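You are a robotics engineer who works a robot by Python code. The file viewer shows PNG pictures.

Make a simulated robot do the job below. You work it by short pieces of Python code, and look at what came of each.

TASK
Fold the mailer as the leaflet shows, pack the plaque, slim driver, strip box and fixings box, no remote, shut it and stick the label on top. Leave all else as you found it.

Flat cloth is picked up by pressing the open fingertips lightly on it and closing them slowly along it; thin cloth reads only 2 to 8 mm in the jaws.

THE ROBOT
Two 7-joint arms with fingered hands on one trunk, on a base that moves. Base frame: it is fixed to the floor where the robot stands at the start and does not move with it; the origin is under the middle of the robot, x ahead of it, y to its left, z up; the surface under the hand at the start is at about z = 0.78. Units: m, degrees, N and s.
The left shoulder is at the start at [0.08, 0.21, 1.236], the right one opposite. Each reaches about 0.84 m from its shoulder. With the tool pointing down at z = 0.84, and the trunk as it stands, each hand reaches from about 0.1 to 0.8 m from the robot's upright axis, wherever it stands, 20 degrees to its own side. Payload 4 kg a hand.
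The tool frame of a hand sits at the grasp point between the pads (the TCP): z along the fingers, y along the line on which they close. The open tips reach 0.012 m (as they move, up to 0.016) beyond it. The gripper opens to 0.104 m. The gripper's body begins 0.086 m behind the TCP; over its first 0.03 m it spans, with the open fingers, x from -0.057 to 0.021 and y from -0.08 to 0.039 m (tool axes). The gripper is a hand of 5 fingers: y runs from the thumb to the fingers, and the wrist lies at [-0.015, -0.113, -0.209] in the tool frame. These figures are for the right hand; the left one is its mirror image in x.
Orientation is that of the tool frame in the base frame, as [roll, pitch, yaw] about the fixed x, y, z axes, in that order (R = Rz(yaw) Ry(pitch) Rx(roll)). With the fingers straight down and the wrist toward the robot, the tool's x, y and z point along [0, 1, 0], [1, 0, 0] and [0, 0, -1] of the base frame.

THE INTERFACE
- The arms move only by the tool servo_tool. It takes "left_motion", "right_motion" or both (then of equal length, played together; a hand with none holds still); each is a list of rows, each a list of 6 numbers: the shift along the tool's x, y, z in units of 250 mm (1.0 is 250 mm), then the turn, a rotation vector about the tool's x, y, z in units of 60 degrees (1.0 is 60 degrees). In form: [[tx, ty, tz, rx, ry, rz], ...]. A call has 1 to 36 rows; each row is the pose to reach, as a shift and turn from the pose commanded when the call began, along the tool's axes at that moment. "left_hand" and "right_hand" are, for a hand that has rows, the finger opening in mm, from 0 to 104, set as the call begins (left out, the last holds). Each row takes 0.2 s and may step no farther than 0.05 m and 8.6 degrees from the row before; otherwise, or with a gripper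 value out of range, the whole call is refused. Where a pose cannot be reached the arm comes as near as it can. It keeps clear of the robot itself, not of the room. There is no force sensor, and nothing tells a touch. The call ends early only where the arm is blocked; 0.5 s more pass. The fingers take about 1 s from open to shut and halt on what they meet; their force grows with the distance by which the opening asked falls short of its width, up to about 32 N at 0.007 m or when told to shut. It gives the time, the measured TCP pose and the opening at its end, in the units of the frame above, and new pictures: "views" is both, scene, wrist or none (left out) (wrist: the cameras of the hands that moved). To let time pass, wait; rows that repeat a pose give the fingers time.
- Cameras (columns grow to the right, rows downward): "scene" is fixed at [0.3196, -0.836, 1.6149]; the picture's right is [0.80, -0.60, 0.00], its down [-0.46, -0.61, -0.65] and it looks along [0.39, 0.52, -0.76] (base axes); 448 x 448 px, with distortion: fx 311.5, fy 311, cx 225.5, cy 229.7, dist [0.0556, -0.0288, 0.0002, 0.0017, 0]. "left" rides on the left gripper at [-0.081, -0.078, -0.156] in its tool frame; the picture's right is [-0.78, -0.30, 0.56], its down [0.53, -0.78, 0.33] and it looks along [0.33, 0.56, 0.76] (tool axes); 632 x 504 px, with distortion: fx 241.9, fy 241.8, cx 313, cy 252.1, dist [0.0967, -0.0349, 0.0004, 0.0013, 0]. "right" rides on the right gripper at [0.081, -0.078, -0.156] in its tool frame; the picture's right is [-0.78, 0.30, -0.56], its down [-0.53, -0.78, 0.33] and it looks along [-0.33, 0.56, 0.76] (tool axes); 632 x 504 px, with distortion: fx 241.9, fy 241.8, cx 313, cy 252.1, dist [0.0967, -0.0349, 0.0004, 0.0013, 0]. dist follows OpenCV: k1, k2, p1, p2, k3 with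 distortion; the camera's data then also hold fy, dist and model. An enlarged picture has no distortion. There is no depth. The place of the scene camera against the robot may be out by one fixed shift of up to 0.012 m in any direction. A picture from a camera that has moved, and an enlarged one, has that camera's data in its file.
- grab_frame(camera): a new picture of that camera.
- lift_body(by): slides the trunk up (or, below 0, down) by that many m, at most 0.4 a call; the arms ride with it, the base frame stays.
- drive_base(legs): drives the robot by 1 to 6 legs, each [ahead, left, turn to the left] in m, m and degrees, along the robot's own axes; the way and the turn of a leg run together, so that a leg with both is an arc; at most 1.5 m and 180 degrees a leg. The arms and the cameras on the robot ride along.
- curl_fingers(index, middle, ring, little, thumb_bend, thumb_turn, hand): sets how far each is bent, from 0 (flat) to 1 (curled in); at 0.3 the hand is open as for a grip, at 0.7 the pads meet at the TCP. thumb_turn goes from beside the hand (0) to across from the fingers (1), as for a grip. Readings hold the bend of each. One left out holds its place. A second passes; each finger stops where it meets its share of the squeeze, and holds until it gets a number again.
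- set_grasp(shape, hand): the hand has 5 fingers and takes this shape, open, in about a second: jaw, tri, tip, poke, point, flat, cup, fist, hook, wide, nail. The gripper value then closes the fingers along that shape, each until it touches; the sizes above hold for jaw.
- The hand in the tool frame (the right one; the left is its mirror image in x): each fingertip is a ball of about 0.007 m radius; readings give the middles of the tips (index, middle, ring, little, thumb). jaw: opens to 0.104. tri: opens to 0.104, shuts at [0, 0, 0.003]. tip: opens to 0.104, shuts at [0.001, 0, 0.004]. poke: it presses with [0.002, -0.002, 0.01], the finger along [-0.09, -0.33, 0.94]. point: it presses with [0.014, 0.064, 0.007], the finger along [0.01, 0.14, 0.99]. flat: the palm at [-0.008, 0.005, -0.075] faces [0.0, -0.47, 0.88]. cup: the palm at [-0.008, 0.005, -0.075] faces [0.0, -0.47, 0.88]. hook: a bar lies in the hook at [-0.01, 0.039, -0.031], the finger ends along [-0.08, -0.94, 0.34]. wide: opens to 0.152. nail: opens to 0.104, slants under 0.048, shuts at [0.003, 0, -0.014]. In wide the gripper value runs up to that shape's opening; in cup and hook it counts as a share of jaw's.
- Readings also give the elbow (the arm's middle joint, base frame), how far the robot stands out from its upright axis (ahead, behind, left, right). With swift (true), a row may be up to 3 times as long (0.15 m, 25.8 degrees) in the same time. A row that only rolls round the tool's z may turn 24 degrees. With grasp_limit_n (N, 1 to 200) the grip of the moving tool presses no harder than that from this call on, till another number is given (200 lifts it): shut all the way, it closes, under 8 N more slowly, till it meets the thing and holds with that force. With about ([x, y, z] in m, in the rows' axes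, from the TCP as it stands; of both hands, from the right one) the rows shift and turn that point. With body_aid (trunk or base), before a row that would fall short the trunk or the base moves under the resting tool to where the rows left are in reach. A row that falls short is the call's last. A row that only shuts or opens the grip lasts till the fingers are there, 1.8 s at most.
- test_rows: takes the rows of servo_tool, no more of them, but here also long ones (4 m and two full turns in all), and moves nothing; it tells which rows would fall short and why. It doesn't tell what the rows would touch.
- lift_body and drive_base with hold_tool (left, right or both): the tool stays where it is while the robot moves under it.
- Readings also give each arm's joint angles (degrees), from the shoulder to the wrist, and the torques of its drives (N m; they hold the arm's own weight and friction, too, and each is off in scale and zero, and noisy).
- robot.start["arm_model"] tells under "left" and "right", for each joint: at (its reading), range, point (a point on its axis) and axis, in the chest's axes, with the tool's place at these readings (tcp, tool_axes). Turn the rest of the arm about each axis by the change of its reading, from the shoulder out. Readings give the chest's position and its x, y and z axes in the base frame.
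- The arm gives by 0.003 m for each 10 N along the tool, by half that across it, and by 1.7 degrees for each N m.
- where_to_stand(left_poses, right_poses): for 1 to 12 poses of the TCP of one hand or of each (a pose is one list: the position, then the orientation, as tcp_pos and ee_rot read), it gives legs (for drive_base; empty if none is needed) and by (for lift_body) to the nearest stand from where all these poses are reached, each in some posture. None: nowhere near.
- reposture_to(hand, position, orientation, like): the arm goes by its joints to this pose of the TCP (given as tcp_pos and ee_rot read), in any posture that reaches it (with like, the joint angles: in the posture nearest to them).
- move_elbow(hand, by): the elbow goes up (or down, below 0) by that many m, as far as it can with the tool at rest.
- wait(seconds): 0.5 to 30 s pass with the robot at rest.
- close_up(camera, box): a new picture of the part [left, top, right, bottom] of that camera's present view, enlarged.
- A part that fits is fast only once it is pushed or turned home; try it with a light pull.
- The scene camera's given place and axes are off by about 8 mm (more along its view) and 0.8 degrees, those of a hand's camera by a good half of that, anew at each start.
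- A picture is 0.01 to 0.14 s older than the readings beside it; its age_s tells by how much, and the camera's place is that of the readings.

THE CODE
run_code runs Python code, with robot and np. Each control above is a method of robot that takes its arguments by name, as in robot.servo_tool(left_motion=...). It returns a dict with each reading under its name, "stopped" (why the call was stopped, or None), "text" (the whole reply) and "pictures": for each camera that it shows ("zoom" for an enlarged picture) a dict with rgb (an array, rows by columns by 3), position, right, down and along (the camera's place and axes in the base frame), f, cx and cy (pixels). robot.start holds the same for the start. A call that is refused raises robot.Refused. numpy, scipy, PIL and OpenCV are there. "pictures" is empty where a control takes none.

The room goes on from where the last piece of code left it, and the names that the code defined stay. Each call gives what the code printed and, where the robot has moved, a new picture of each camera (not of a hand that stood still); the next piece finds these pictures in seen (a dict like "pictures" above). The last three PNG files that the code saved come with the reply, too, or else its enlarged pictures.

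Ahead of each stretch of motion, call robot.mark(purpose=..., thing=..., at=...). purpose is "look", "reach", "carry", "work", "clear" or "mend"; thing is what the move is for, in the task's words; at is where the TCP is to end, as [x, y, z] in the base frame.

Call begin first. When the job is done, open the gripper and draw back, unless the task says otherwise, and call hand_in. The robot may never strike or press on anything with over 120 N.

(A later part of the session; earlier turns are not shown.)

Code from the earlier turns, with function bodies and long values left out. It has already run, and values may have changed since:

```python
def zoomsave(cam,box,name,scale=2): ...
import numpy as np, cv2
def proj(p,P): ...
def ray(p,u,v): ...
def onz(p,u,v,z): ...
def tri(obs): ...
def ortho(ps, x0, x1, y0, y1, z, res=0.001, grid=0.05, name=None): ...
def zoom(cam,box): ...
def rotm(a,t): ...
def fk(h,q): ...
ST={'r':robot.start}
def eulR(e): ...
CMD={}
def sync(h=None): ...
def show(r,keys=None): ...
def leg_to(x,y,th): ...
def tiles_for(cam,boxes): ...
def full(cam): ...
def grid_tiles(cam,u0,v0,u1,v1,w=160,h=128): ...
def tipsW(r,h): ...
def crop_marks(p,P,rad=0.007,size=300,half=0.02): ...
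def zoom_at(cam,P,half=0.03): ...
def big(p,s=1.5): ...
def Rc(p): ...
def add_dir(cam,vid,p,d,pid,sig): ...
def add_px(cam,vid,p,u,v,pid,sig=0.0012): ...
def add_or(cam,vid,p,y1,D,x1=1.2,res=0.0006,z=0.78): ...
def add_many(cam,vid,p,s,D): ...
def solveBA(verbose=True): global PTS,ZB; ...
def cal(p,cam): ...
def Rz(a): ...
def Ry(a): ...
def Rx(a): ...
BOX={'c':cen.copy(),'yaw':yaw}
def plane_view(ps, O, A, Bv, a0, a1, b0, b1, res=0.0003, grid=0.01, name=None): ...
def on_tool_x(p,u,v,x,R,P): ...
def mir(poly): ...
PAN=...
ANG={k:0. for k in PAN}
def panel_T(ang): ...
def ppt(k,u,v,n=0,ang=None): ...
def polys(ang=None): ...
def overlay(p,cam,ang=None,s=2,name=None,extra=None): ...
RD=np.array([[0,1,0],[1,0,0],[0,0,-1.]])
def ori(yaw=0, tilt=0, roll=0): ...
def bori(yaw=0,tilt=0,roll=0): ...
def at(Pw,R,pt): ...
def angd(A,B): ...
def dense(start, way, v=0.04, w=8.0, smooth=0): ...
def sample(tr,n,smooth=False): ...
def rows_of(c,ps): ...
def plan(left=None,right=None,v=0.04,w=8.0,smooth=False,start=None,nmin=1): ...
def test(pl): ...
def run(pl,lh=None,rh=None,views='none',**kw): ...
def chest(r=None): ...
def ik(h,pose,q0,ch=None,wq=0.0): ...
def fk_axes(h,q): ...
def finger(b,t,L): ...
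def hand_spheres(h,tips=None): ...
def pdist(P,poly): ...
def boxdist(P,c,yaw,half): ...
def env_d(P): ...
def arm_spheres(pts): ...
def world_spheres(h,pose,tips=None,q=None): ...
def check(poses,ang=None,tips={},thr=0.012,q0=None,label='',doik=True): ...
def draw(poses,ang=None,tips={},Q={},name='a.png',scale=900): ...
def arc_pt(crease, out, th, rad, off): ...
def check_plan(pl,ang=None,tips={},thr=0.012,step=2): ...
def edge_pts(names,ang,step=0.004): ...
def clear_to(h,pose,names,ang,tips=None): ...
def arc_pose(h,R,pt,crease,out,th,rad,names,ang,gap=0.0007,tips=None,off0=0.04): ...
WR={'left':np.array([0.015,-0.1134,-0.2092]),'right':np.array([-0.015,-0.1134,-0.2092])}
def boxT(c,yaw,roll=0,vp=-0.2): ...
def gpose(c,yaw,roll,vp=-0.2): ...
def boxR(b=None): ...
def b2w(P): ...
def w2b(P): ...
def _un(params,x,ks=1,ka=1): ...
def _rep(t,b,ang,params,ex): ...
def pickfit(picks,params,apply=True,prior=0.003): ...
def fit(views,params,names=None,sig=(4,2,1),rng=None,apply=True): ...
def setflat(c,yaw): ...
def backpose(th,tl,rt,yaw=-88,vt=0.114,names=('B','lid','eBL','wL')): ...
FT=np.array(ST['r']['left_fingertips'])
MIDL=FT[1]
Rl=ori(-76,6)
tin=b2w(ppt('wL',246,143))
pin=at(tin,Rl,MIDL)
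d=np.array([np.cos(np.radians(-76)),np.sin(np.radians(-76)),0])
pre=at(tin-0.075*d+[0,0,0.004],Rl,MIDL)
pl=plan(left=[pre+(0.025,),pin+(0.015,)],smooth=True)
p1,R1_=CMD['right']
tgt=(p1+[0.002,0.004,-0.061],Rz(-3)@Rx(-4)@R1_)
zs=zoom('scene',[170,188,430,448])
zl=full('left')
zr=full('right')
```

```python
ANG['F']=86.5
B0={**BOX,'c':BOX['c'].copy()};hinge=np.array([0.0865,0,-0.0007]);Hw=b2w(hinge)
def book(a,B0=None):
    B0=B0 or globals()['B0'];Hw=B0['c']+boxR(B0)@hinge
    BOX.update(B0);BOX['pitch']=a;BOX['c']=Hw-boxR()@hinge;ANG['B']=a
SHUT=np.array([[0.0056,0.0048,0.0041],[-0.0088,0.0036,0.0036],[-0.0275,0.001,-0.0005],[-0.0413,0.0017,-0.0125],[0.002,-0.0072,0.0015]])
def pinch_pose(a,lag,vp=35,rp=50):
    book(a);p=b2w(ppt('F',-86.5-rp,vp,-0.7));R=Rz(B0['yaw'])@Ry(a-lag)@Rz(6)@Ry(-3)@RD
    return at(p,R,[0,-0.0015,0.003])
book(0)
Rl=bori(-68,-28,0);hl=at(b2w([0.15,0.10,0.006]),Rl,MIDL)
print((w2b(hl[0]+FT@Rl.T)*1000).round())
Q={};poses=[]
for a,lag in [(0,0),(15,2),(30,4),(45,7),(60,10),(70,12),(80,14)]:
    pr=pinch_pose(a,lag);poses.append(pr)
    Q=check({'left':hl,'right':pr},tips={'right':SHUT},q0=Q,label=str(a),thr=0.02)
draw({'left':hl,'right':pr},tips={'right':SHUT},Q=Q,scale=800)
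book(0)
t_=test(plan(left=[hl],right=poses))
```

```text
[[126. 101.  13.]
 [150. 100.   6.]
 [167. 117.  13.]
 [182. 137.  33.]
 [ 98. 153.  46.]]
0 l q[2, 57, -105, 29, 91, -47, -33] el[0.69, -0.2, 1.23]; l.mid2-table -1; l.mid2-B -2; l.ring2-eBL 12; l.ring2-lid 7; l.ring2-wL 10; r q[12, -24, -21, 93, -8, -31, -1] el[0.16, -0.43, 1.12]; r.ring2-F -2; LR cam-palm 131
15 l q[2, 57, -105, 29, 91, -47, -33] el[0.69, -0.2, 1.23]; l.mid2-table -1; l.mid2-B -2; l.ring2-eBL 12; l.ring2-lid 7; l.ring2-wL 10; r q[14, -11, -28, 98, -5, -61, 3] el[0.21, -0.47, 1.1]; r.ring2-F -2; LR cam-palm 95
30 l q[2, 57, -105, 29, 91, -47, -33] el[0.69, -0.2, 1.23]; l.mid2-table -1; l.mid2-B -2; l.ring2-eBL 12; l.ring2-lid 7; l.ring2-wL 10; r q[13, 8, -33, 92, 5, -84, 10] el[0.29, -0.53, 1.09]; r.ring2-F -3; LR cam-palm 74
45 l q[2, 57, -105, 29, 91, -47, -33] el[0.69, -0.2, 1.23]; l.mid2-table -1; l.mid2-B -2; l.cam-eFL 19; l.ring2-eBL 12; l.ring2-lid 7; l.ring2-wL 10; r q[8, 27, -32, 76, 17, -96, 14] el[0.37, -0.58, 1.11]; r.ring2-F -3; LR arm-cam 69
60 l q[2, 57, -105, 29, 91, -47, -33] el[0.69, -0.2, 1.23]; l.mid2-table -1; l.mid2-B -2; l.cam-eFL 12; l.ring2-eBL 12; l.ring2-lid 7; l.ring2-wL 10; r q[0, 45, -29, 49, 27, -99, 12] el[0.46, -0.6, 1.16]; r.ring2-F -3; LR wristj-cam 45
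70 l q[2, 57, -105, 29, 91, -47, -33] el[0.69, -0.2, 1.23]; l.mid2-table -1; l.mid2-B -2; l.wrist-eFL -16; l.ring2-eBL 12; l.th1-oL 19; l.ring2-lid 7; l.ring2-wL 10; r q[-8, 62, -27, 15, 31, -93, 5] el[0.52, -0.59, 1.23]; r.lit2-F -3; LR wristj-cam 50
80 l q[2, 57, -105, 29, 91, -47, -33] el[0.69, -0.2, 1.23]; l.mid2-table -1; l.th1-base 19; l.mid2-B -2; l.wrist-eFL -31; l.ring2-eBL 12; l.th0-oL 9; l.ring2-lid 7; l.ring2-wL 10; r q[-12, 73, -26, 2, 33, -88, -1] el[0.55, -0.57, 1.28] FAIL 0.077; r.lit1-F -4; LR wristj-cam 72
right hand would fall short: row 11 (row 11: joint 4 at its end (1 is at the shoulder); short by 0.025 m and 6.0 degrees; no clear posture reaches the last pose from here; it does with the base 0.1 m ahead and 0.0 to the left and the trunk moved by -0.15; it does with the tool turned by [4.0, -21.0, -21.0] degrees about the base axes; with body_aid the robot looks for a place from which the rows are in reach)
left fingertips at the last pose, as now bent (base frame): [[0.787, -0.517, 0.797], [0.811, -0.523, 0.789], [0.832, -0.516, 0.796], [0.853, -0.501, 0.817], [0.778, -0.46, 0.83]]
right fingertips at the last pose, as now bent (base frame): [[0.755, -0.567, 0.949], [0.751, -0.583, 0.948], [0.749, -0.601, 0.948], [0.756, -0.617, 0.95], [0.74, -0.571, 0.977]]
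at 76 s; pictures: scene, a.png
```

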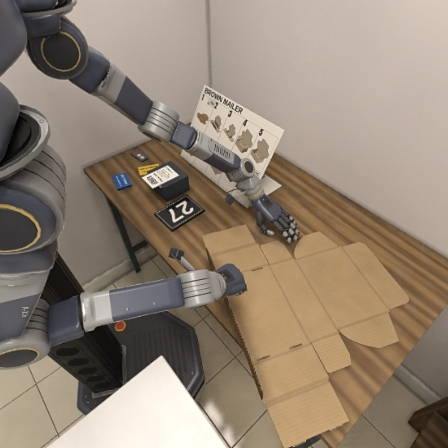

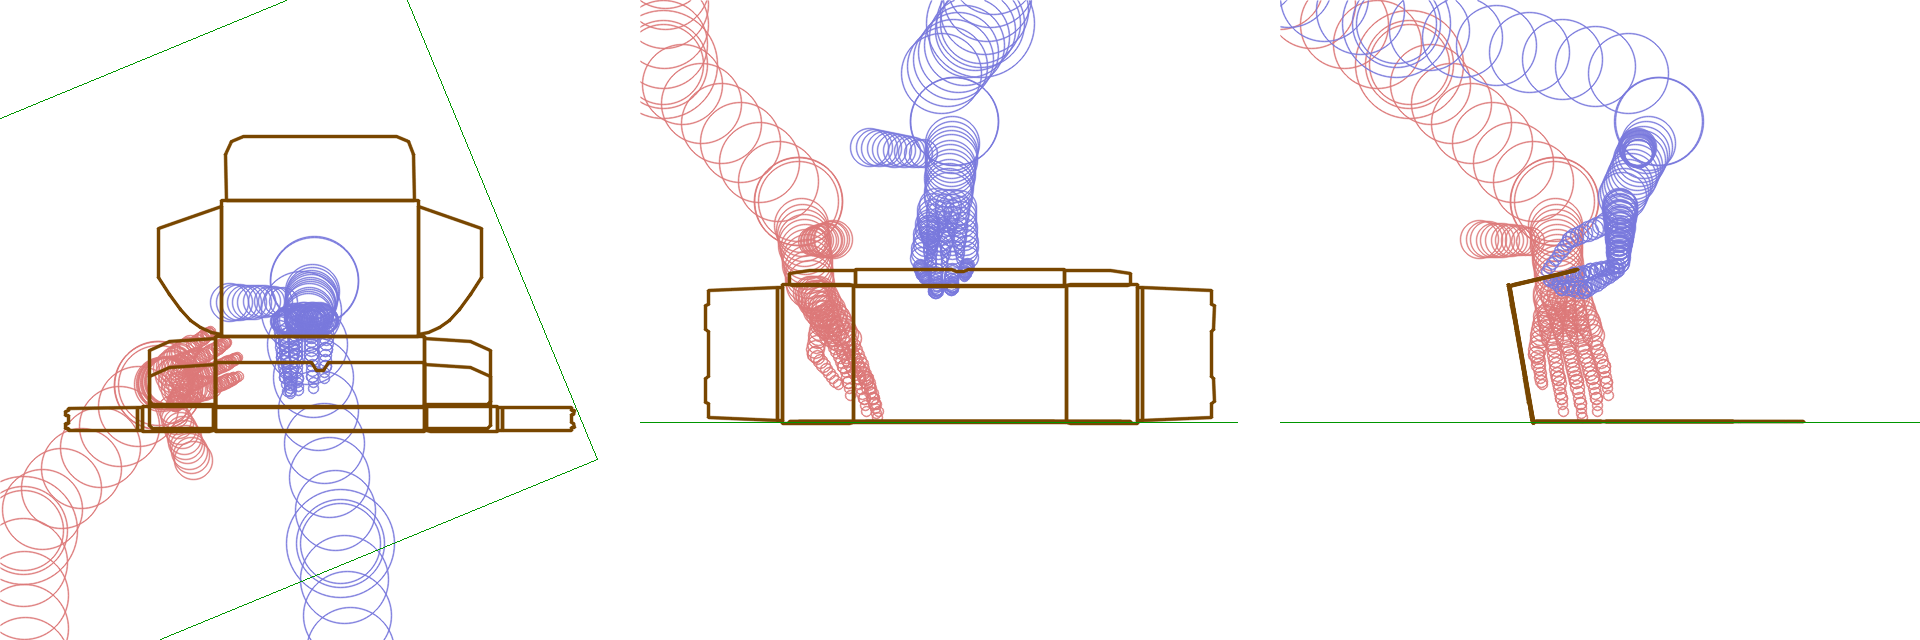

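```python
robot.mark(purpose='reach',thing='mailer back wall',at=[0.80,-0.48,0.80])
r=robot.drive_base(legs=[leg_to(0.355,-0.28,-23.9)],hold_tool='both');show(r);sync()
print([l for l in r['text'].split('\n') if l.split(':')[0] not in robot.start])
book(0)
for yw,tl,rl in [(-85,-6,8),(-82,-10,10)]:
    Rl=bori(yw,tl,-rl);hl=at(b2w([0.152,0.105,0.006]),Rl,MIDL)
    print((w2b(hl[0]+FT@Rl.T)*1000).round().tolist())
    Q={};poses=[]
    for a,lag in [(0,0),(30,4),(45,7),(60,10),(70,12),(78,14)]:
        pr=pinch_pose(a,lag);poses.append(pr)
        Q=check({'left':hl,'right':pr},tips={'right':SHUT},q0=Q,label=str(a),thr=0.015)
    book(0)
```

```text
t 78.6 stopped None
left tcp [0.856, -0.3628, 0.7684] rot [174.0, -0.1, 14.0] w 0.0509 elbow [0.6702, -0.0484, 1.1397] q [43.1, 34.4, -94.1, 45.0, 103.8, -25.1, -80.5]
right tcp [0.5625, -0.4873, 0.8631] rot [179.3, -11.1, 94.6] w 0.0186 elbow [0.179, -0.4487, 1.142] q [-4.3, -32.3, 1.5, 103.5, 35.7, -44.8, -41.3]
base [0.3586, -0.2797, -23.5] chest [0.3577, -0.2824, 1.3855]
[]
[[129.0, 115.0, 12.0], [152.0, 105.0, 6.0], [173.0, 119.0, 6.0], [194.0, 140.0, 16.0], [119.0, 181.0, 21.0]]
0 l q[8, 47, -87, 19, 112, -50, -87] el[0.73, -0.16, 1.18]; l.mid2-table -3; l.mid2-B -5; l.ring2-eBL 7; l.ring2-lid -2; l.ring2-wL 1; r q[16, -37, -14, 99, 9, -25, -26] el[0.19, -0.39, 1.16]; r.ring2-F -2; LR idx2-mid0 197
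30 l q[8, 47, -87, 19, 112, -50, -87] el[0.73, -0.16, 1.18]; l.mid2-table -3; l.mid2-B -5; l.ring2-eBL 7; l.ring2-lid -2; l.ring2-wL 1; r q[35, -9, -44, 104, -3, -84, -3] el[0.3, -0.46, 1.09]; r.ring2-F -3; LR idx1-mid0 180
45 l q[8, 47, -87, 19, 112, -50, -87] el[0.73, -0.16, 1.18]; l.mid2-table -3; l.mid2-B -5; l.ring2-eBL 7; l.ring2-lid -2; l.ring2-wL 1; r q[30, 18, -51, 91, 17, -99, 14] el[0.38, -0.58, 1.1]; r.ring2-F -3; LR idx0-mid0 169
60 l q[8, 47, -87, 19, 112, -50, -87] el[0.73, -0.16, 1.18]; l.mid2-table -3; l.mid2-B -5; l.ring2-eBL 7; l.ring2-lid -2; l.ring2-wL 1; r q[17, 36, -47, 70, 33, -104, 18] el[0.46, -0.63, 1.14]; r.ring2-F -3; LR idx0-mid0 159
70 l q[8, 47, -87, 19, 112, -50, -87] el[0.73, -0.16, 1.18]; l.mid2-table -3; l.mid2-B -5; l.ring2-eBL 7; l.ring2-lid -2; l.ring2-wL 1; r q[9, 47, -44, 49, 40, -104, 15] el[0.51, -0.63, 1.17]; r.lit2-F -3; LR idx0-mid0 154
78 l q[8, 47, -87, 19, 112, -50, -87] el[0.73, -0.16, 1.18]; l.mid2-table -3; l.mid2-B -5; l.ring2-eBL 7; l.cam-iL -1; l.ring2-lid -2; l.ring2-wL 1; r q[0, 58, -42, 25, 44, -100, 8] el[0.56, -0.62, 1.21]; r.lit1-F -4; LR idx0-mid0 151
[[129.0, 113.0, 13.0], [152.0, 105.0, 6.0], [173.0, 119.0, 6.0], [193.0, 141.0, 17.0], [117.0, 179.0, 27.0]]
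0 l q[9, 48, -92, 23, 110, -50, -77] el[0.74, -0.16, 1.19]; l.mid2-table -3; l.mid2-B -5; l.ring2-eBL 6; l.ring2-lid -2; l.ring2-wL 1; r q[16, -37, -14, 99, 9, -25, -26] el[0.19, -0.39, 1.16]; r.ring2-F -2; LR idx2-mid0 196
30 l q[9, 48, -92, 23, 110, -50, -77] el[0.74, -0.16, 1.19]; l.mid2-table -3; l.mid2-B -5; l.ring2-eBL 6; l.ring2-lid -2; l.ring2-wL 1; r q[35, -9, -44, 104, -3, -84, -3] el[0.3, -0.46, 1.09]; r.ring2-F -3; LR idx0-mid0 177
45 l q[9, 48, -92, 23, 110, -50, -77] el[0.74, -0.16, 1.19]; l.mid2-table -3; l.mid2-B -5; l.ring2-eBL 6; l.ring2-lid -2; l.ring2-wL 1; r q[30, 18, -51, 91, 17, -99, 14] el[0.38, -0.58, 1.1]; r.ring2-F -3; LR idx0-mid0 165
60 l q[9, 48, -92, 23, 110, -50, -77] el[0.74, -0.16, 1.19]; l.mid2-table -3; l.mid2-B -5; l.ring2-eBL 6; l.ring2-lid -2; l.ring2-wL 1; r q[17, 36, -47, 70, 33, -104, 18] el[0.46, -0.63, 1.14]; r.ring2-F -3; LR palm-mid0 153
70 l q[9, 48, -92, 23, 110, -50, -77] el[0.74, -0.16, 1.19]; l.mid2-table -3; l.mid2-B -5; l.ring2-eBL 6; l.ring2-lid -2; l.ring2-wL 1; r q[9, 47, -44, 49, 40, -104, 15] el[0.51, -0.63, 1.17]; r.lit2-F -3; LR wristj-cam 146
78 l q[9, 48, -92, 23, 110, -50, -77] el[0.74, -0.16, 1.19]; l.mid2-table -3; l.mid2-B -5; l.ring2-eBL 6; l.cam-iL 12; l.ring2-lid -2; l.ring2-wL 1; r q[0, 58, -42, 25, 44, -100, 8] el[0.56, -0.62, 1.21]; r.lit1-F -4; LR wristj-cam 143
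at 79 s; pictures: scene
```

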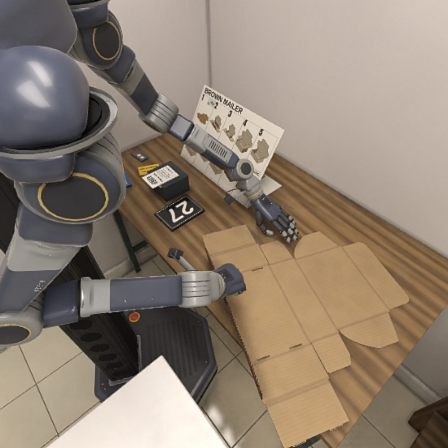

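```python
book(0)
Rl=bori(-82,-10,-9);hl=at(b2w([0.147,0.10,0.001]),Rl,MIDL)
pr0=pinch_pose(0,0,vp=45)
wl=[(CMD['left'][0]+[-0.004,0,0.012],CMD['left'][1],0.012),(hl[0]+[0.005,0.008,0.018],Rl,0.025),(hl[0]+[0,0,0.006],Rl,0.012),hl+(0.005,)]
pl=plan(left=wl,right=[pr0],smooth=True,v=0.01,w=5);check_plan(pl,step=3)
robot.mark(purpose='reach',thing='mailer back wall',at=hl[0].tolist())
r=run(pl,rh=36);print(r['left_fingertips'])
r=run({'right':[CMD['right']]},rh=0,grasp_limit_n=20)
print(r['right_fingertips'])
zs=zoom('scene',[170,188,430,448]);zl=full('left');zr=full('right')
fit([(zs,'scene'),(zl,'left'),(zr,'right')],['x','y','yaw'],sig=(3,1))
overlay(zs,'scene',name='a.png');overlay(zr,'right',name='b.png');print((w2b(tipsW(r,'left'))*1000).round())
```

```text
0 l q[45, 36, -97, 48, 101, -24, -76] el[0.67, -0.04, 1.14]; r q[-3, -32, 0, 103, 33, -43, -39] el[0.18, -0.44, 1.14]; r.idx2-F -3; LR cam-idx0 220
3 l q[34, 44, -100, 46, 101, -34, -68] el[0.72, -0.06, 1.17]; r q[1, -34, -5, 102, 25, -36, -34] el[0.18, -0.43, 1.15]; r.idx2-F 1; LR idx1-mid0 219
6 l q[18, 49, -97, 35, 105, -46, -70] el[0.74, -0.13, 1.19]; l.mid2-table 12; l.mid2-B 10; r q[8, -36, -11, 101, 15, -30, -28] el[0.18, -0.41, 1.15]; r.idx2-F 4; LR idx1-mid0 187
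9 l q[9, 48, -93, 25, 108, -47, -75] el[0.73, -0.16, 1.18]; l.mid2-table -8; l.ring2-B -6; l.ring2-eBL 8; l.ring2-lid -1; l.lit2-wL 6; r q[17, -37, -16, 98, 6, -24, -24] el[0.19, -0.38, 1.16]; r.idx2-F 8; LR idx1-mid0 181
t 81.0 stopped None
left tcp [0.819, -0.4149, 0.7863] rot [-171.0, 8.8, -10.6] w 0.0503 elbow [0.7347, -0.1505, 1.1841] q [11.3, 47.0, -90.6, 28.0, 104.6, -47.6, -74.4]
right tcp [0.5676, -0.5031, 0.8342] rot [176.9, -0.1, 77.8] w 0.0375 elbow [0.1931, -0.3793, 1.1623] q [17.9, -38.0, -16.0, 98.5, 7.7, -23.7, -26.0]
base [0.3585, -0.2797, -23.5] chest [0.3592, -0.2814, 1.384]
 err left [ 1.4 -1.2  4.5] 1.02 tau [-0.26, 9.13, 1.23, 1.29, 0.16, 0.09, -0.01]
 err right [-0.3  0.  -0.6] 0.17 tau [-0.83, -1.98, -1.67, 4.9, 0.31, 0.93, -0.04]
["left joints allow a turn about the tool's z of: [10.0, -20.0]", "right joints allow a turn about the tool's z of: [0.0, -180.0]"]
[[-0.0125, 0.096, -0.0236], [0.0099, 0.1071, -0.0216], [0.0335, 0.0983, -0.024], [0.0538, 0.076, -0.0359], [-0.0181, 0.031, -0.0254]]
t 83.4 stopped None
left tcp [0.8173, -0.4171, 0.7854] rot [-171.3, 8.8, -10.4] w 0.0508 elbow [0.7328, -0.1465, 1.1796] q [11.4, 46.9, -90.5, 28.1, 104.7, -47.4, -74.6]
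right tcp [0.5675, -0.5033, 0.8342] rot [176.9, -0.3, 77.7] w 0.0 elbow [0.1921, -0.3789, 1.1585] q [17.7, -38.0, -16.0, 98.5, 7.9, -23.6, -26.0]
base [0.3585, -0.2798, -23.5] chest [0.359, -0.2831, 1.3854]
 err right [-0.4 -0.2 -0.6] 0.32 tau [-0.51, -1.92, -1.02, 5.13, 0.22, 0.95, -0.09]
["right joints allow a turn about the tool's z of: [0.0, -180.0]"]
[[0.0078, 0.0035, 0.0045], [-0.01, 0.0014, 0.0015], [-0.028, -0.0001, 0.0001], [-0.043, 0.0025, -0.0121], [0.0022, -0.0095, 0.0017]]
fit [ 0.6367 -0.5739  0.7825] {'yaw': -18.58, 'roll': 0.0, 'pitch': 0.0} {} 2327.2
[[124. 107.  14.]
 [147. 100.   6.]
 [169. 112.   5.]
 [189. 135.  18.]
 [112. 171.  26.]]
at 83 s; pictures: scene, right, left, a.png, b.png
```

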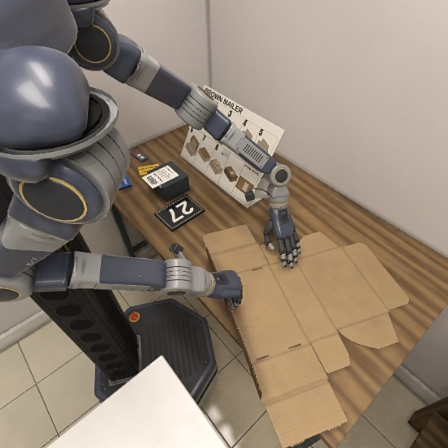

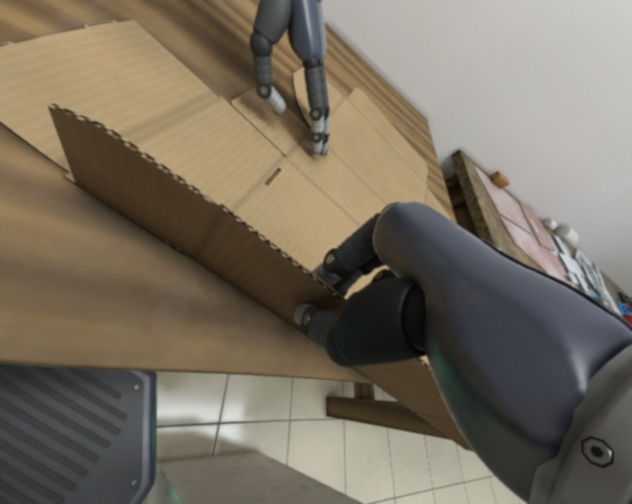

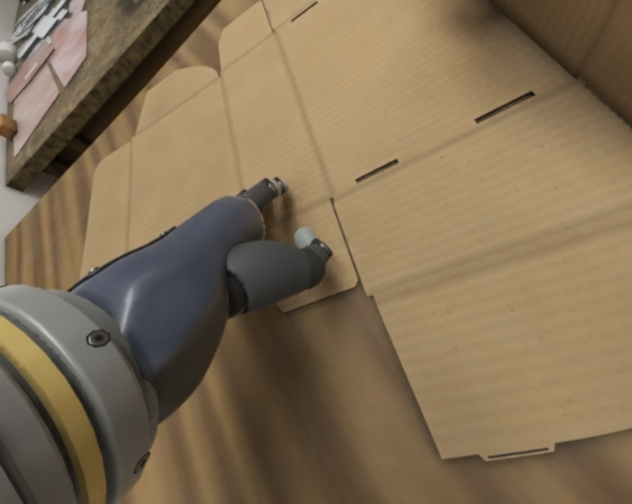

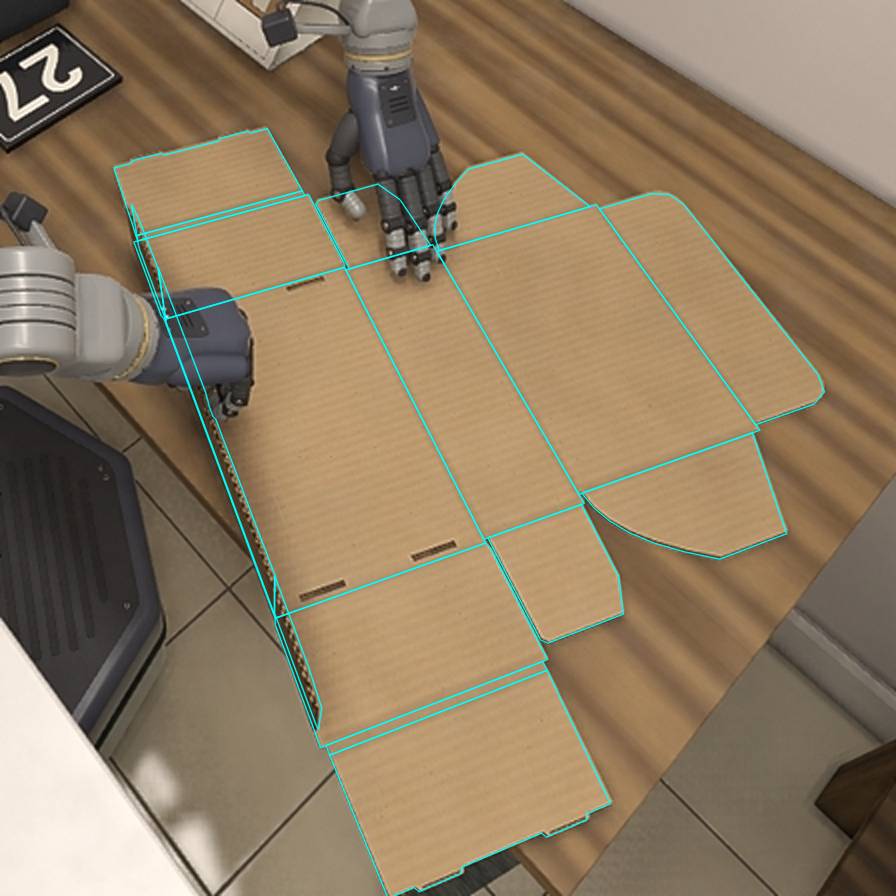

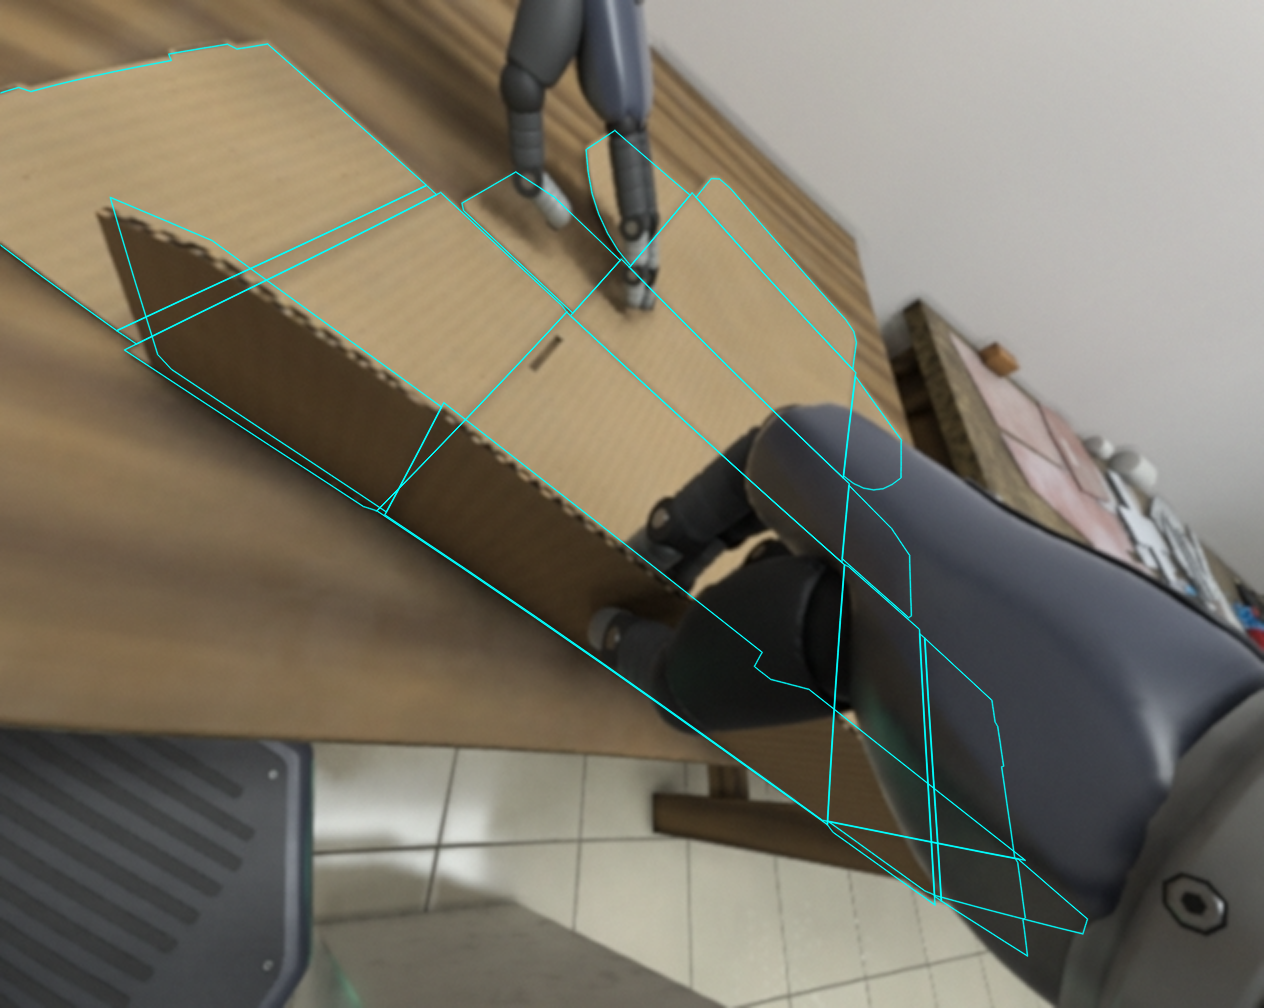

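```python
B0={**BOX,'c':BOX['c'].copy()}
def rot_about(pose,P,axis,deg):
    R=rotm(axis,np.radians(deg));return (P+R@(pose[0]-P),R@pose[1])
G0=CMD['right'];Hw=b2w(hinge);vax=boxR()[:,1];GP=np.array([0,-0.003,0.003])
def book_pose(a):
    p,R=rot_about(G0,Hw,vax,a);return at(p+R@GP,rotm(vax,np.radians(-0.13*a))@R,GP)
hl2=(CMD['left'][0]+[0,0,-0.005],CMD['left'][1])
pl=plan(right=[book_pose(a) for a in range(5,41,5)],v=0.015,w=5,smooth=True)
pl['right']=[G0]+pl['right'];pl['left']=[hl2]*len(pl['right'])
robot.mark(purpose='work',thing='mailer back crease',at=book_pose(76)[0].tolist())
r=run(pl)
book(40)
zs=zoom('scene',[170,188,430,448]);zl=full('left');zr=full('right')
overlay(zs,'scene',name='a.png');overlay(zl,'left',name='b.png')
```

```text
t 85.9 stopped None
left tcp [0.8202, -0.4187, 0.7848] rot [-172.9, 8.7, -10.7] w 0.0508 elbow [0.7332, -0.1496, 1.1781] q [11.4, 46.3, -88.9, 27.1, 105.9, -47.4, -77.5]
right tcp [0.6392, -0.5288, 0.9337] rot [-148.3, -3.4, 76.6] w 0.0 elbow [0.3567, -0.5482, 1.0872] q [30.8, 9.7, -50.2, 96.2, 10.0, -96.4, 10.8]
base [0.3585, -0.2798, -23.5] chest [0.3589, -0.2832, 1.3855]
 err right [ 0.4 -1.9 -1. ] 0.19 tau [0.08, 3.78, 0.85, 5.13, 0.17, 1.01, 0.03]
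 err left [ 2.6 -5.   8. ] 2.88 tau [-0.43, 6.21, -0.19, -0.6, -1.66, -0.05, 0.08]
["left joints allow a turn about the tool's z of: [10.0, -20.0]", "right joints allow a turn about the tool's z of: [50.0, -140.0]"]
at 86 s; pictures: scene, right, a.png, b.png
```

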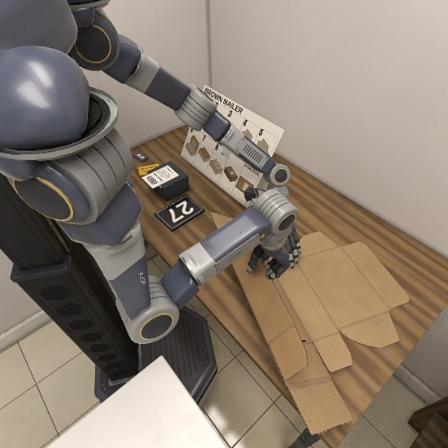

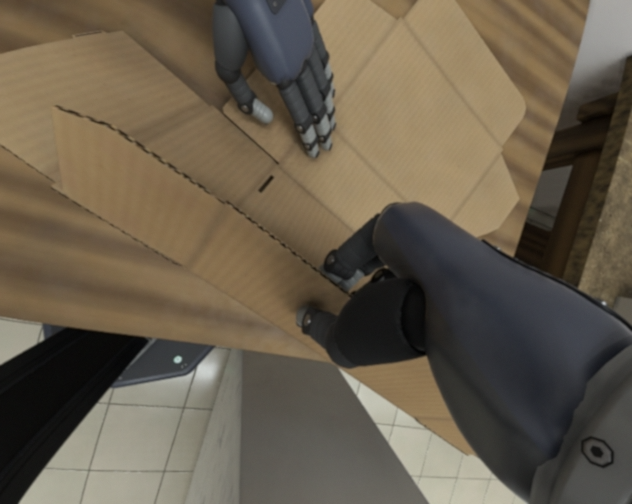

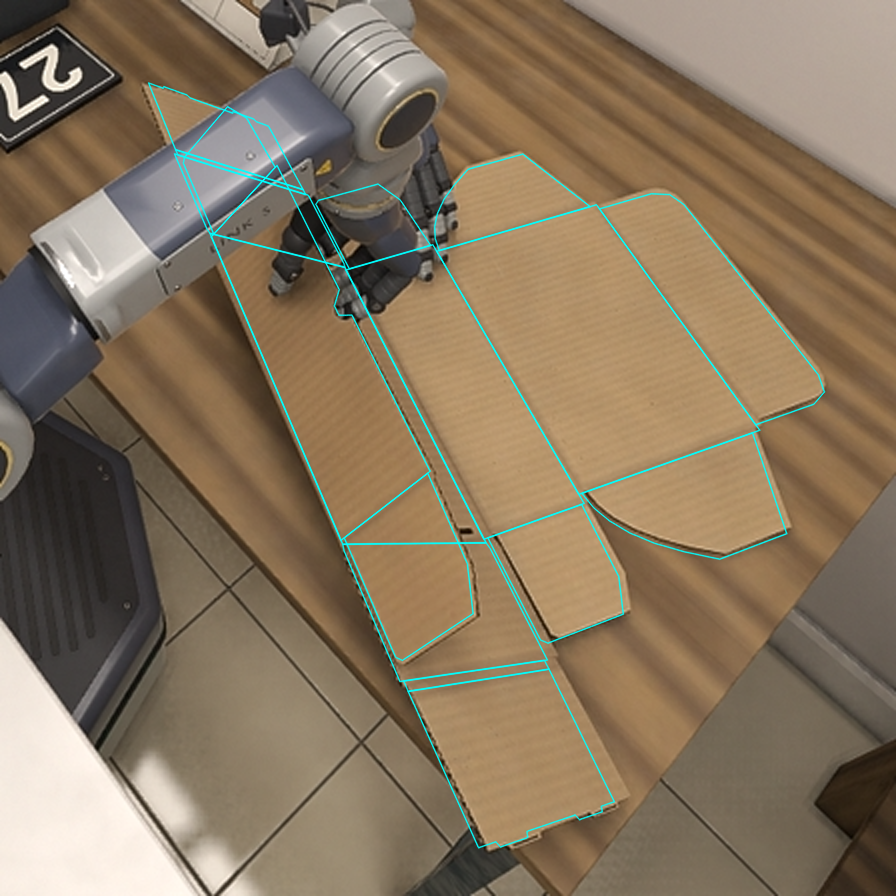

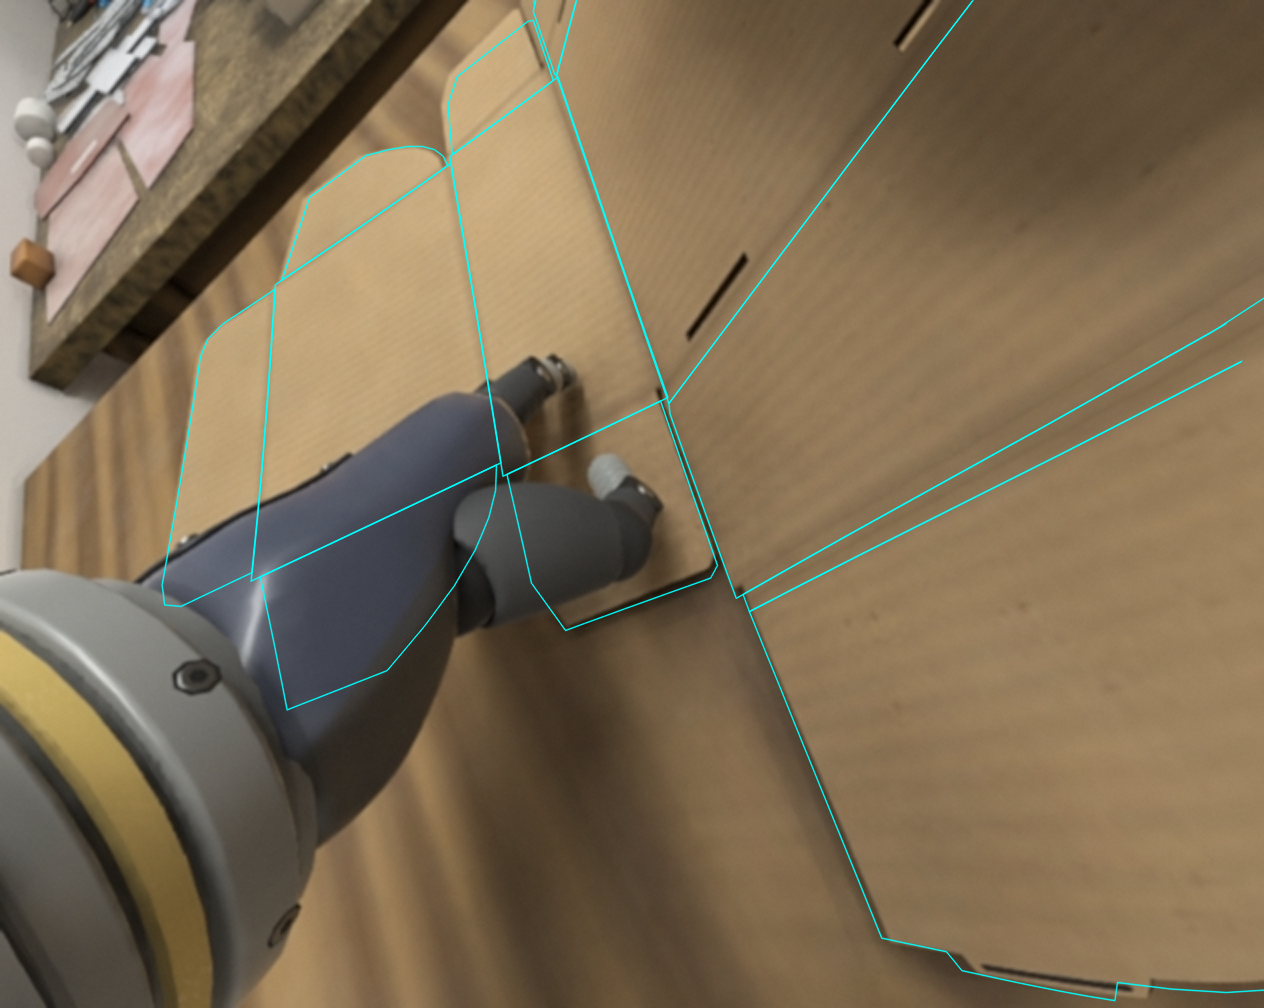

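```python
import inspect
print(PAN)
for k in ['JAW','WIDE','SHUT','FLAT','FT','POINT']: print(k, np.array(globals()[k]).round(3).tolist())
print(MIDL, WR)
ps=full('scene');pl_=full('left');pr=full('right')
overlay(ps,'scene',name='s.png');overlay(pl_,'left',name='l.png');overlay(pr,'right',name='r.png')
show(ST['r'])
print(ST['r'].keys())
```

```text
{'base': (None, None, None, [(-86.5, -133.5), (-86.5, 133.5), (86.5, 133.5), (86.5, -133.5)]), 'F': ('base', (-86.5, 0), (0, 1, 0), [(-86.5, -130.5), (-174.8, -130.5), (-174.8, -11), (-165, -4), (-165, 4), (-174.8, 11), (-174.8, 130.5), (-86.5, 130.5)]), 'B': ('base', (86.5, 0), (0, -1, 0), [(86.5, -130.5), (174.8, -130.5), (174.8, 130.5), (86.5, 130.5)]), 'eFL': ('F', (0, 130.5), (1, 0, 0), [(-90, 130.5), (-90, 209), (-94, 212.6), (-157, 212.6), (-169, 188), (-172.5, 130.5)]), 'eFR': ('F', (0, -130.5), (-1, 0, 0), [(-90, -130.5), (-90, -209), (-94, -212.6), (-157, -212.6), (-169, -188), (-172.5, -130.5)]), 'eBL': ('B', (0, 130.5), (1, 0, 0), [(90, 130.5), (90, 209), (94, 212.6), (157, 212.6), (169, 188), (172.5, 130.5)]), 'eBR': ('B', (0, -130.5), (-1, 0, 0), [(90, -130.5), (90, -209), (94, -212.6), (157, -212.6), (169, -188), (172.5, -130.5)]), 'oL': ('base', (0, 133.5), (1, 0, 0), [(-86.5, 133.5), (-88, 138), (-88, 222.3), (88, 222.3), (88, 138), (86.5, 133.5)]), 'sL': ('oL', (0, 222.3), (1, 0, 0), [(-84, 222.3), (-84, 228.5), (84, 228.5), (84, 222.3)]), 'iL': ('sL', (0, 228.5), (1, 0, 0), [(-84, 228.5), (-81, 314.5), (-63, 314.5), (-61, 317.5), (-31, 317.5), (-29, 314.5), (29, 314.5), (31, 317.5), (61, 317.5), (63, 314.5), (81, 314.5), (84, 228.5)]), 'oR': ('base', (0, -133.5), (-1, 0, 0), [(-86.5, -133.5), (-88, -138), (-88, -222.3), (88, -222.3), (88, -138), (86.5, -133.5)]), 'sR': ('oR', (0, -222.3), (-1, 0, 0), [(-84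, -222.3), (-84, -228.5), (84, -228.5), (84, -222.3)]), 'iR': ('sR', (0, -228.5), (-1, 0, 0), [(-84, -228.5), (-81, -314.5), (-63, -314.5), (-61, -317.5), (-31, -317.5), (-29, -314.5), (29, -314.5), (31, -317.5), (61, -317.5), (63, -314.5), (81, -314.5), (84, -228.5)]), 'lid': ('B', (174.8, 0), (0, -1, 0), [(174.8, -122.7), (345, -122.7), (345, 122.7), (174.8, 122.7)]), 'wL': ('lid', (0, 122.7), (1, 0, 0), [(177.5, 122.7), (180, 136), (186, 149), (195.5, 162), (209, 175), (227, 188), (249, 201.3), (310, 201.3), (338, 122.7)]), 'wR': ('lid', (0, -122.7), (-1, 0, 0), [(177.5, -122.7), (180, -136), (186, -149), (195.5, -162), (209, -175), (227, -188), (249, -201.3), (310, -201.3), (338, -122.7)]), 'tuck': ('lid', (345, 0), (0, -1, 0), [(345, -117.5), (403, -117.5), (419, -111), (425, -96), (425, 96), (419, 111), (403, 117.5), (345, 117.5)])}
JAW [[0.007, 0.058, 0.003], [-0.012, 0.059, 0.004], [-0.028, 0.06, 0.0], [-0.043, 0.057, -0.018], [0.0, -0.06, 0.002]]
WIDE [[0.006, 0.082, -0.013], [-0.011, 0.083, -0.012], [-0.027, 0.079, -0.015], [-0.044, 0.074, -0.033], [-0.001, -0.084, -0.014]]
SHUT [[0.006, 0.005, 0.004], [-0.009, 0.004, 0.004], [-0.028, 0.001, -0.0], [-0.041, 0.002, -0.012], [0.002, -0.007, 0.002]]
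FLAT [[-0.011, 0.095, -0.021], [0.01, 0.106, -0.02], [0.033, 0.098, -0.024], [0.055, 0.072, -0.033], [-0.041, 0.057, -0.048]]
FT [[-0.012, 0.097, -0.024], [0.01, 0.109, -0.023], [0.033, 0.097, -0.024], [0.054, 0.076, -0.036], [-0.018, 0.029, -0.026]]
POINT [[-0.013, 0.067, -0.002], [0.01, -0.008, -0.055], [0.024, -0.012, -0.057], [0.037, -0.01, -0.061], [-0.018, 0.026, -0.021]]
[ 0.0105  0.1087 -0.0226] {'left': array([ 0.015 , -0.1134, -0.2092]), 'right': array([-0.015 , -0.1134, -0.2092])}
t 85.9 stopped None
left tcp [0.8202, -0.4187, 0.7848] rot [-172.9, 8.7, -10.7] w 0.0508 elbow [0.7332, -0.1496, 1.1781] q [11.4, 46.3, -88.9, 27.1, 105.9, -47.4, -77.5]
right tcp [0.6392, -0.5288, 0.9337] rot [-148.3, -3.4, 76.6] w 0.0 elbow [0.3567, -0.5482, 1.0872] q [30.8, 9.7, -50.2, 96.2, 10.0, -96.4, 10.8]
base [0.3585, -0.2798, -23.5] chest [0.3589, -0.2832, 1.3855]
dict_keys(['stopped', 'text', 'time', 'left_tcp_pos', 'left_ee_rot', 'left_grip_width', 'left_shape', 'left_bend', 'left_fingertips', 'left_joint angles', 'left_joint torques', 'left_elbow', 'right_tcp_pos', 'right_ee_rot', 'right_grip_width', 'right_shape', 'right_bend', 'right_fingertips', 'right_joint angles', 'right_joint torques', 'right_elbow', "left joints allow a turn about the tool's z of", "right joints allow a turn about the tool's z of", 'trunk travel left (down, up)', 'robot x, y, heading', 'stands out', 'chest position', 'chest axes', 'pictures'])
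at 86 s; pictures: s.png, l.png, r.png
```

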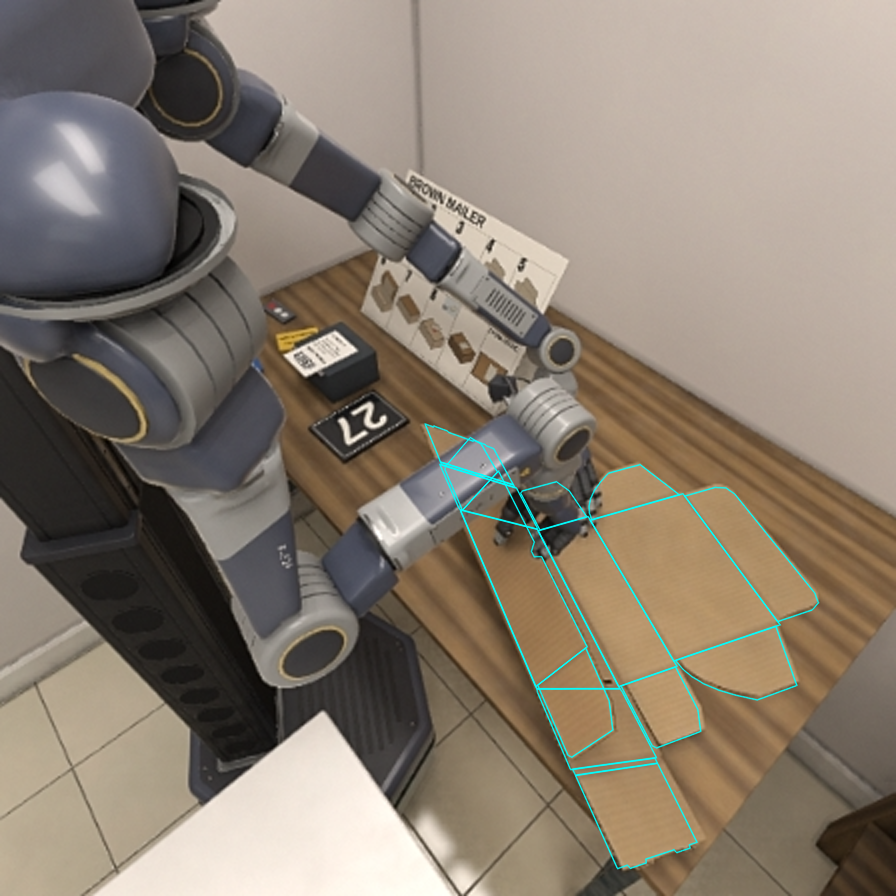

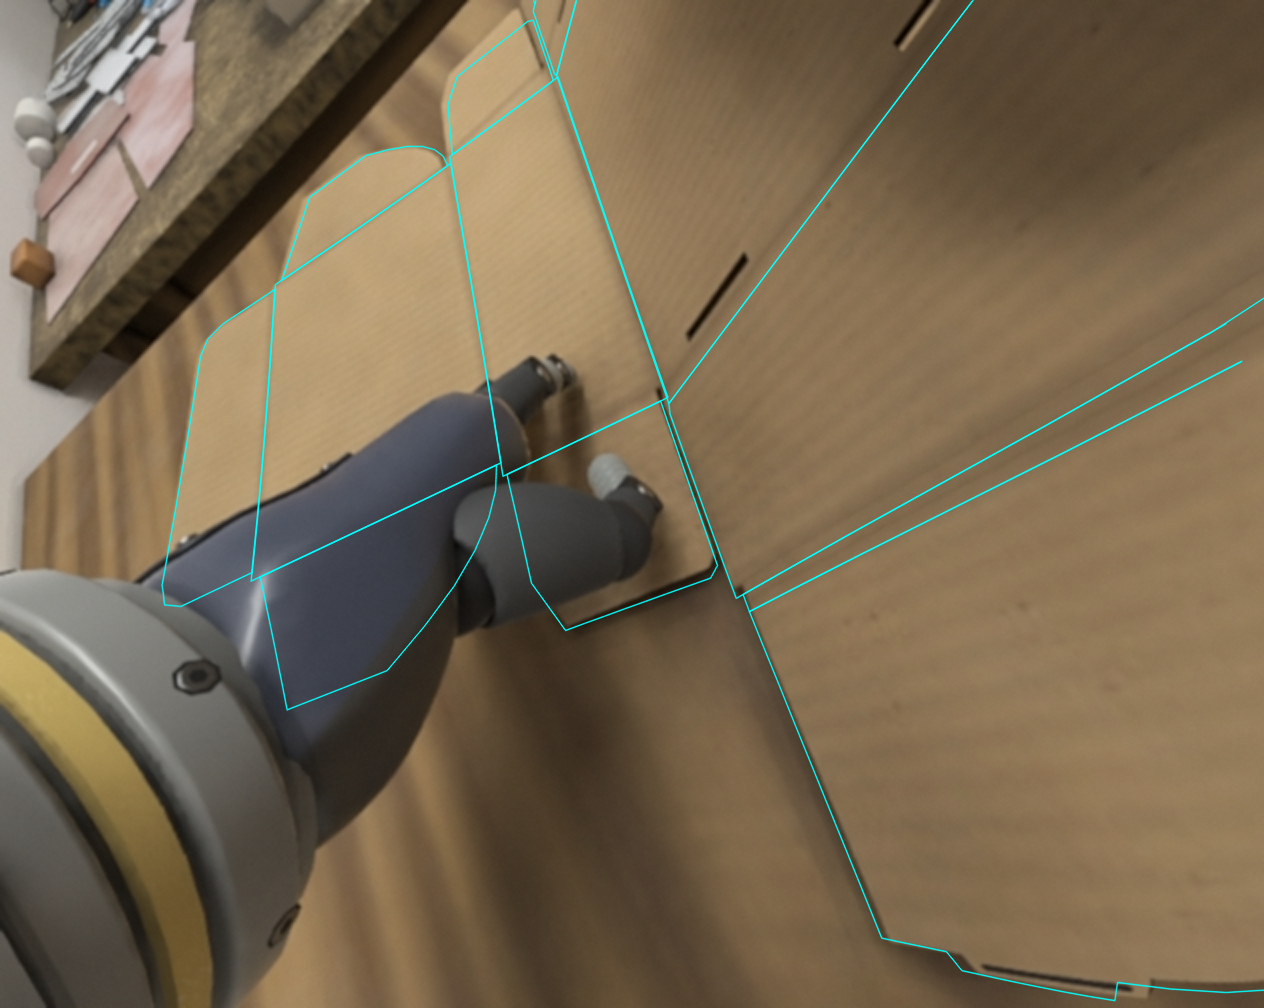

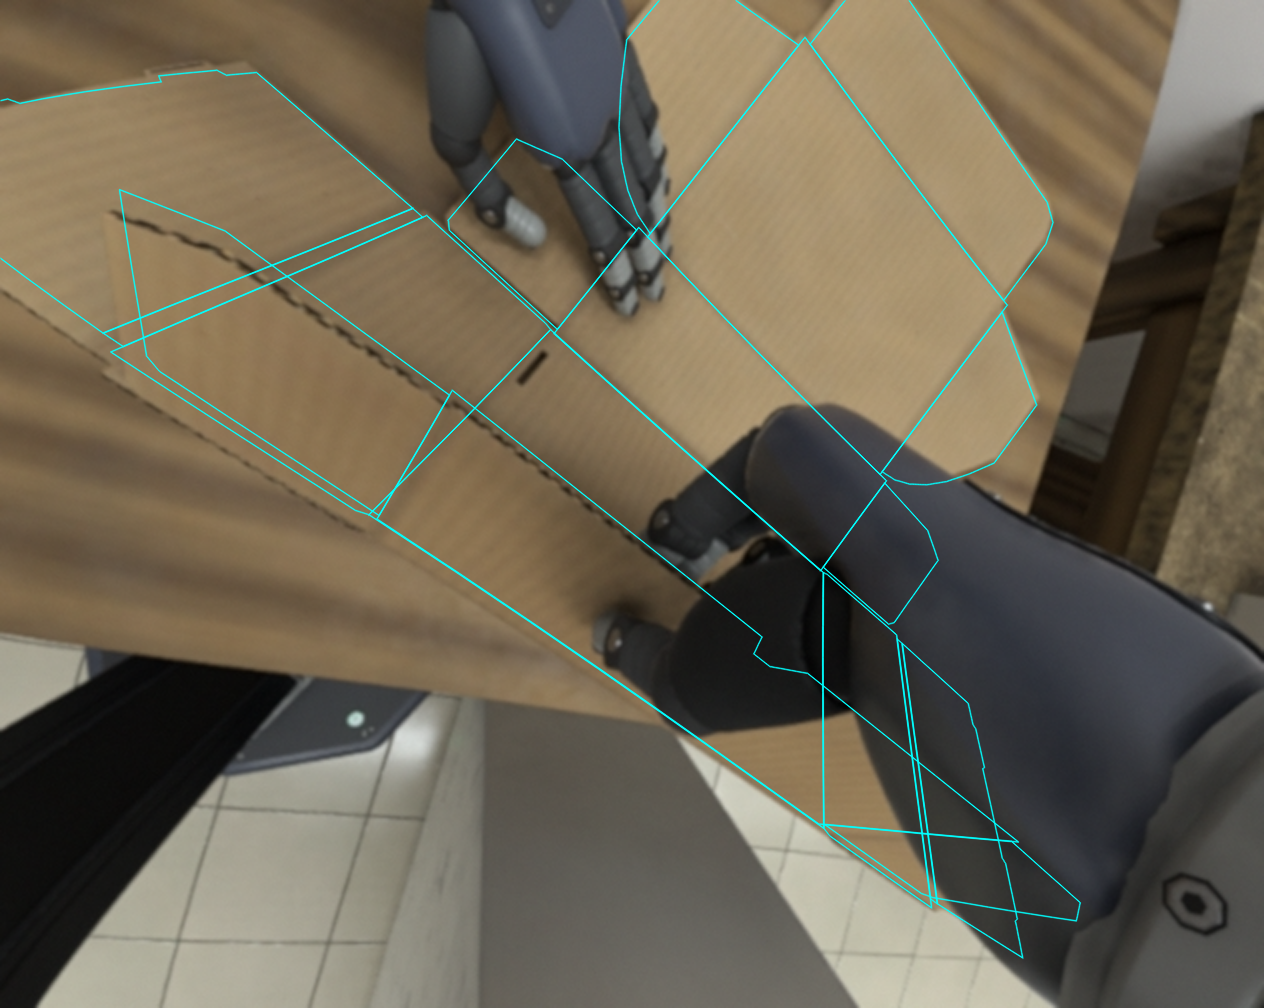

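```python
Q={}
for a in [40,50,60,70,76,80,84]:
    book(a)
    Q=check({'left':CMD['left'],'right':book_pose(a)},None,{'left':FT,'right':SHUT},0.012,Q,str(a))
book(76)
draw({'left':CMD['left'],'right':book_pose(76)},None,{'left':FT,'right':SHUT},{},'a.png')
book(40)
pl=plan(right=[book_pose(a) for a in range(44,77,4)],v=0.02,w=5)
print(len(pl['right']));test(pl)
```

```text
40 l q[8, 47, -89, 23, 106, -48, -76] el[0.73, -0.16, 1.18]; l.mid2-table -10; l.mid2-B -7; l.ring2-eBL 5; l.ring2-lid 1; l.lit2-wL 1; r q[30, 10, -50, 96, 10, -96, 11] el[0.36, -0.55, 1.09]; r.ring2-F -2; LR palm-mid0 160
50 l q[8, 47, -89, 23, 106, -48, -76] el[0.73, -0.16, 1.18]; l.mid2-table -10; l.mid2-B -7; l.ring2-eBL 5; l.ring2-lid 1; l.lit2-wL 1; r q[23, 25, -50, 84, 25, -102, 18] el[0.41, -0.6, 1.11]; r.ring2-F -2; LR palm-mid0 151
60 l q[8, 47, -89, 23, 106, -48, -76] el[0.73, -0.16, 1.18]; l.mid2-table -10; l.mid2-B -7; l.ring2-eBL 5; l.ring2-lid 1; l.lit2-wL 1; r q[15, 37, -46, 67, 35, -104, 19] el[0.47, -0.63, 1.14]; r.ring2-F -2; LR palm-mid0 144
70 l q[8, 47, -89, 23, 106, -48, -76] el[0.73, -0.16, 1.18]; l.mid2-table -10; l.mid2-B -7; l.ring2-eBL 5; l.ring2-lid 1; l.lit2-wL 1; r q[6, 49, -43, 44, 42, -104, 14] el[0.53, -0.63, 1.18]; r.ring2-F -2; LR wristj-cam 138
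76 l q[8, 47, -89, 23, 106, -48, -76] el[0.73, -0.16, 1.18]; l.mid2-table -10; l.mid2-B -7; l.ring2-eBL 5; l.cam-iL 2; l.ring2-lid 1; l.lit2-wL 1; r q[-2, 58, -41, 24, 45, -101, 8] el[0.57, -0.61, 1.21]; r.ring2-F -2; LR wristj-cam 137
80 l q[8, 47, -89, 23, 106, -48, -76] el[0.73, -0.16, 1.18]; l.mid2-table -10; l.mid2-B -7; l.ring2-eBL 5; l.cam-sL 10; l.cam-iL -2; l.ring2-lid 1; l.lit2-wL 1; r q[-10, 67, -40, 2, 46, -96, 0] el[0.6, -0.59, 1.25] FAIL 0.008; r.ring2-F -2; LR palm-idx1 136
84 l q[8, 47, -89, 23, 106, -48, -76] el[0.73, -0.16, 1.18]; l.mid2-table -10; l.mid2-B -7; l.ring2-eBL 5; l.cam-sL 11; l.cam-iL -5; l.ring2-lid 1; l.lit2-wL 1; r q[-11, 68, -40, 2, 47, -96, -1] el[0.61, -0.58, 1.26] FAIL 0.045; r.ring2-F -2; LR palm-idx1 135
7
every row is in reach
right fingertips at the last pose, as now bent (base frame): [[0.742, -0.554, 0.961], [0.738, -0.572, 0.961], [0.734, -0.589, 0.962], [0.741, -0.606, 0.964], [0.736, -0.56, 0.973]]
at 86 s; pictures: scene, a.png
```

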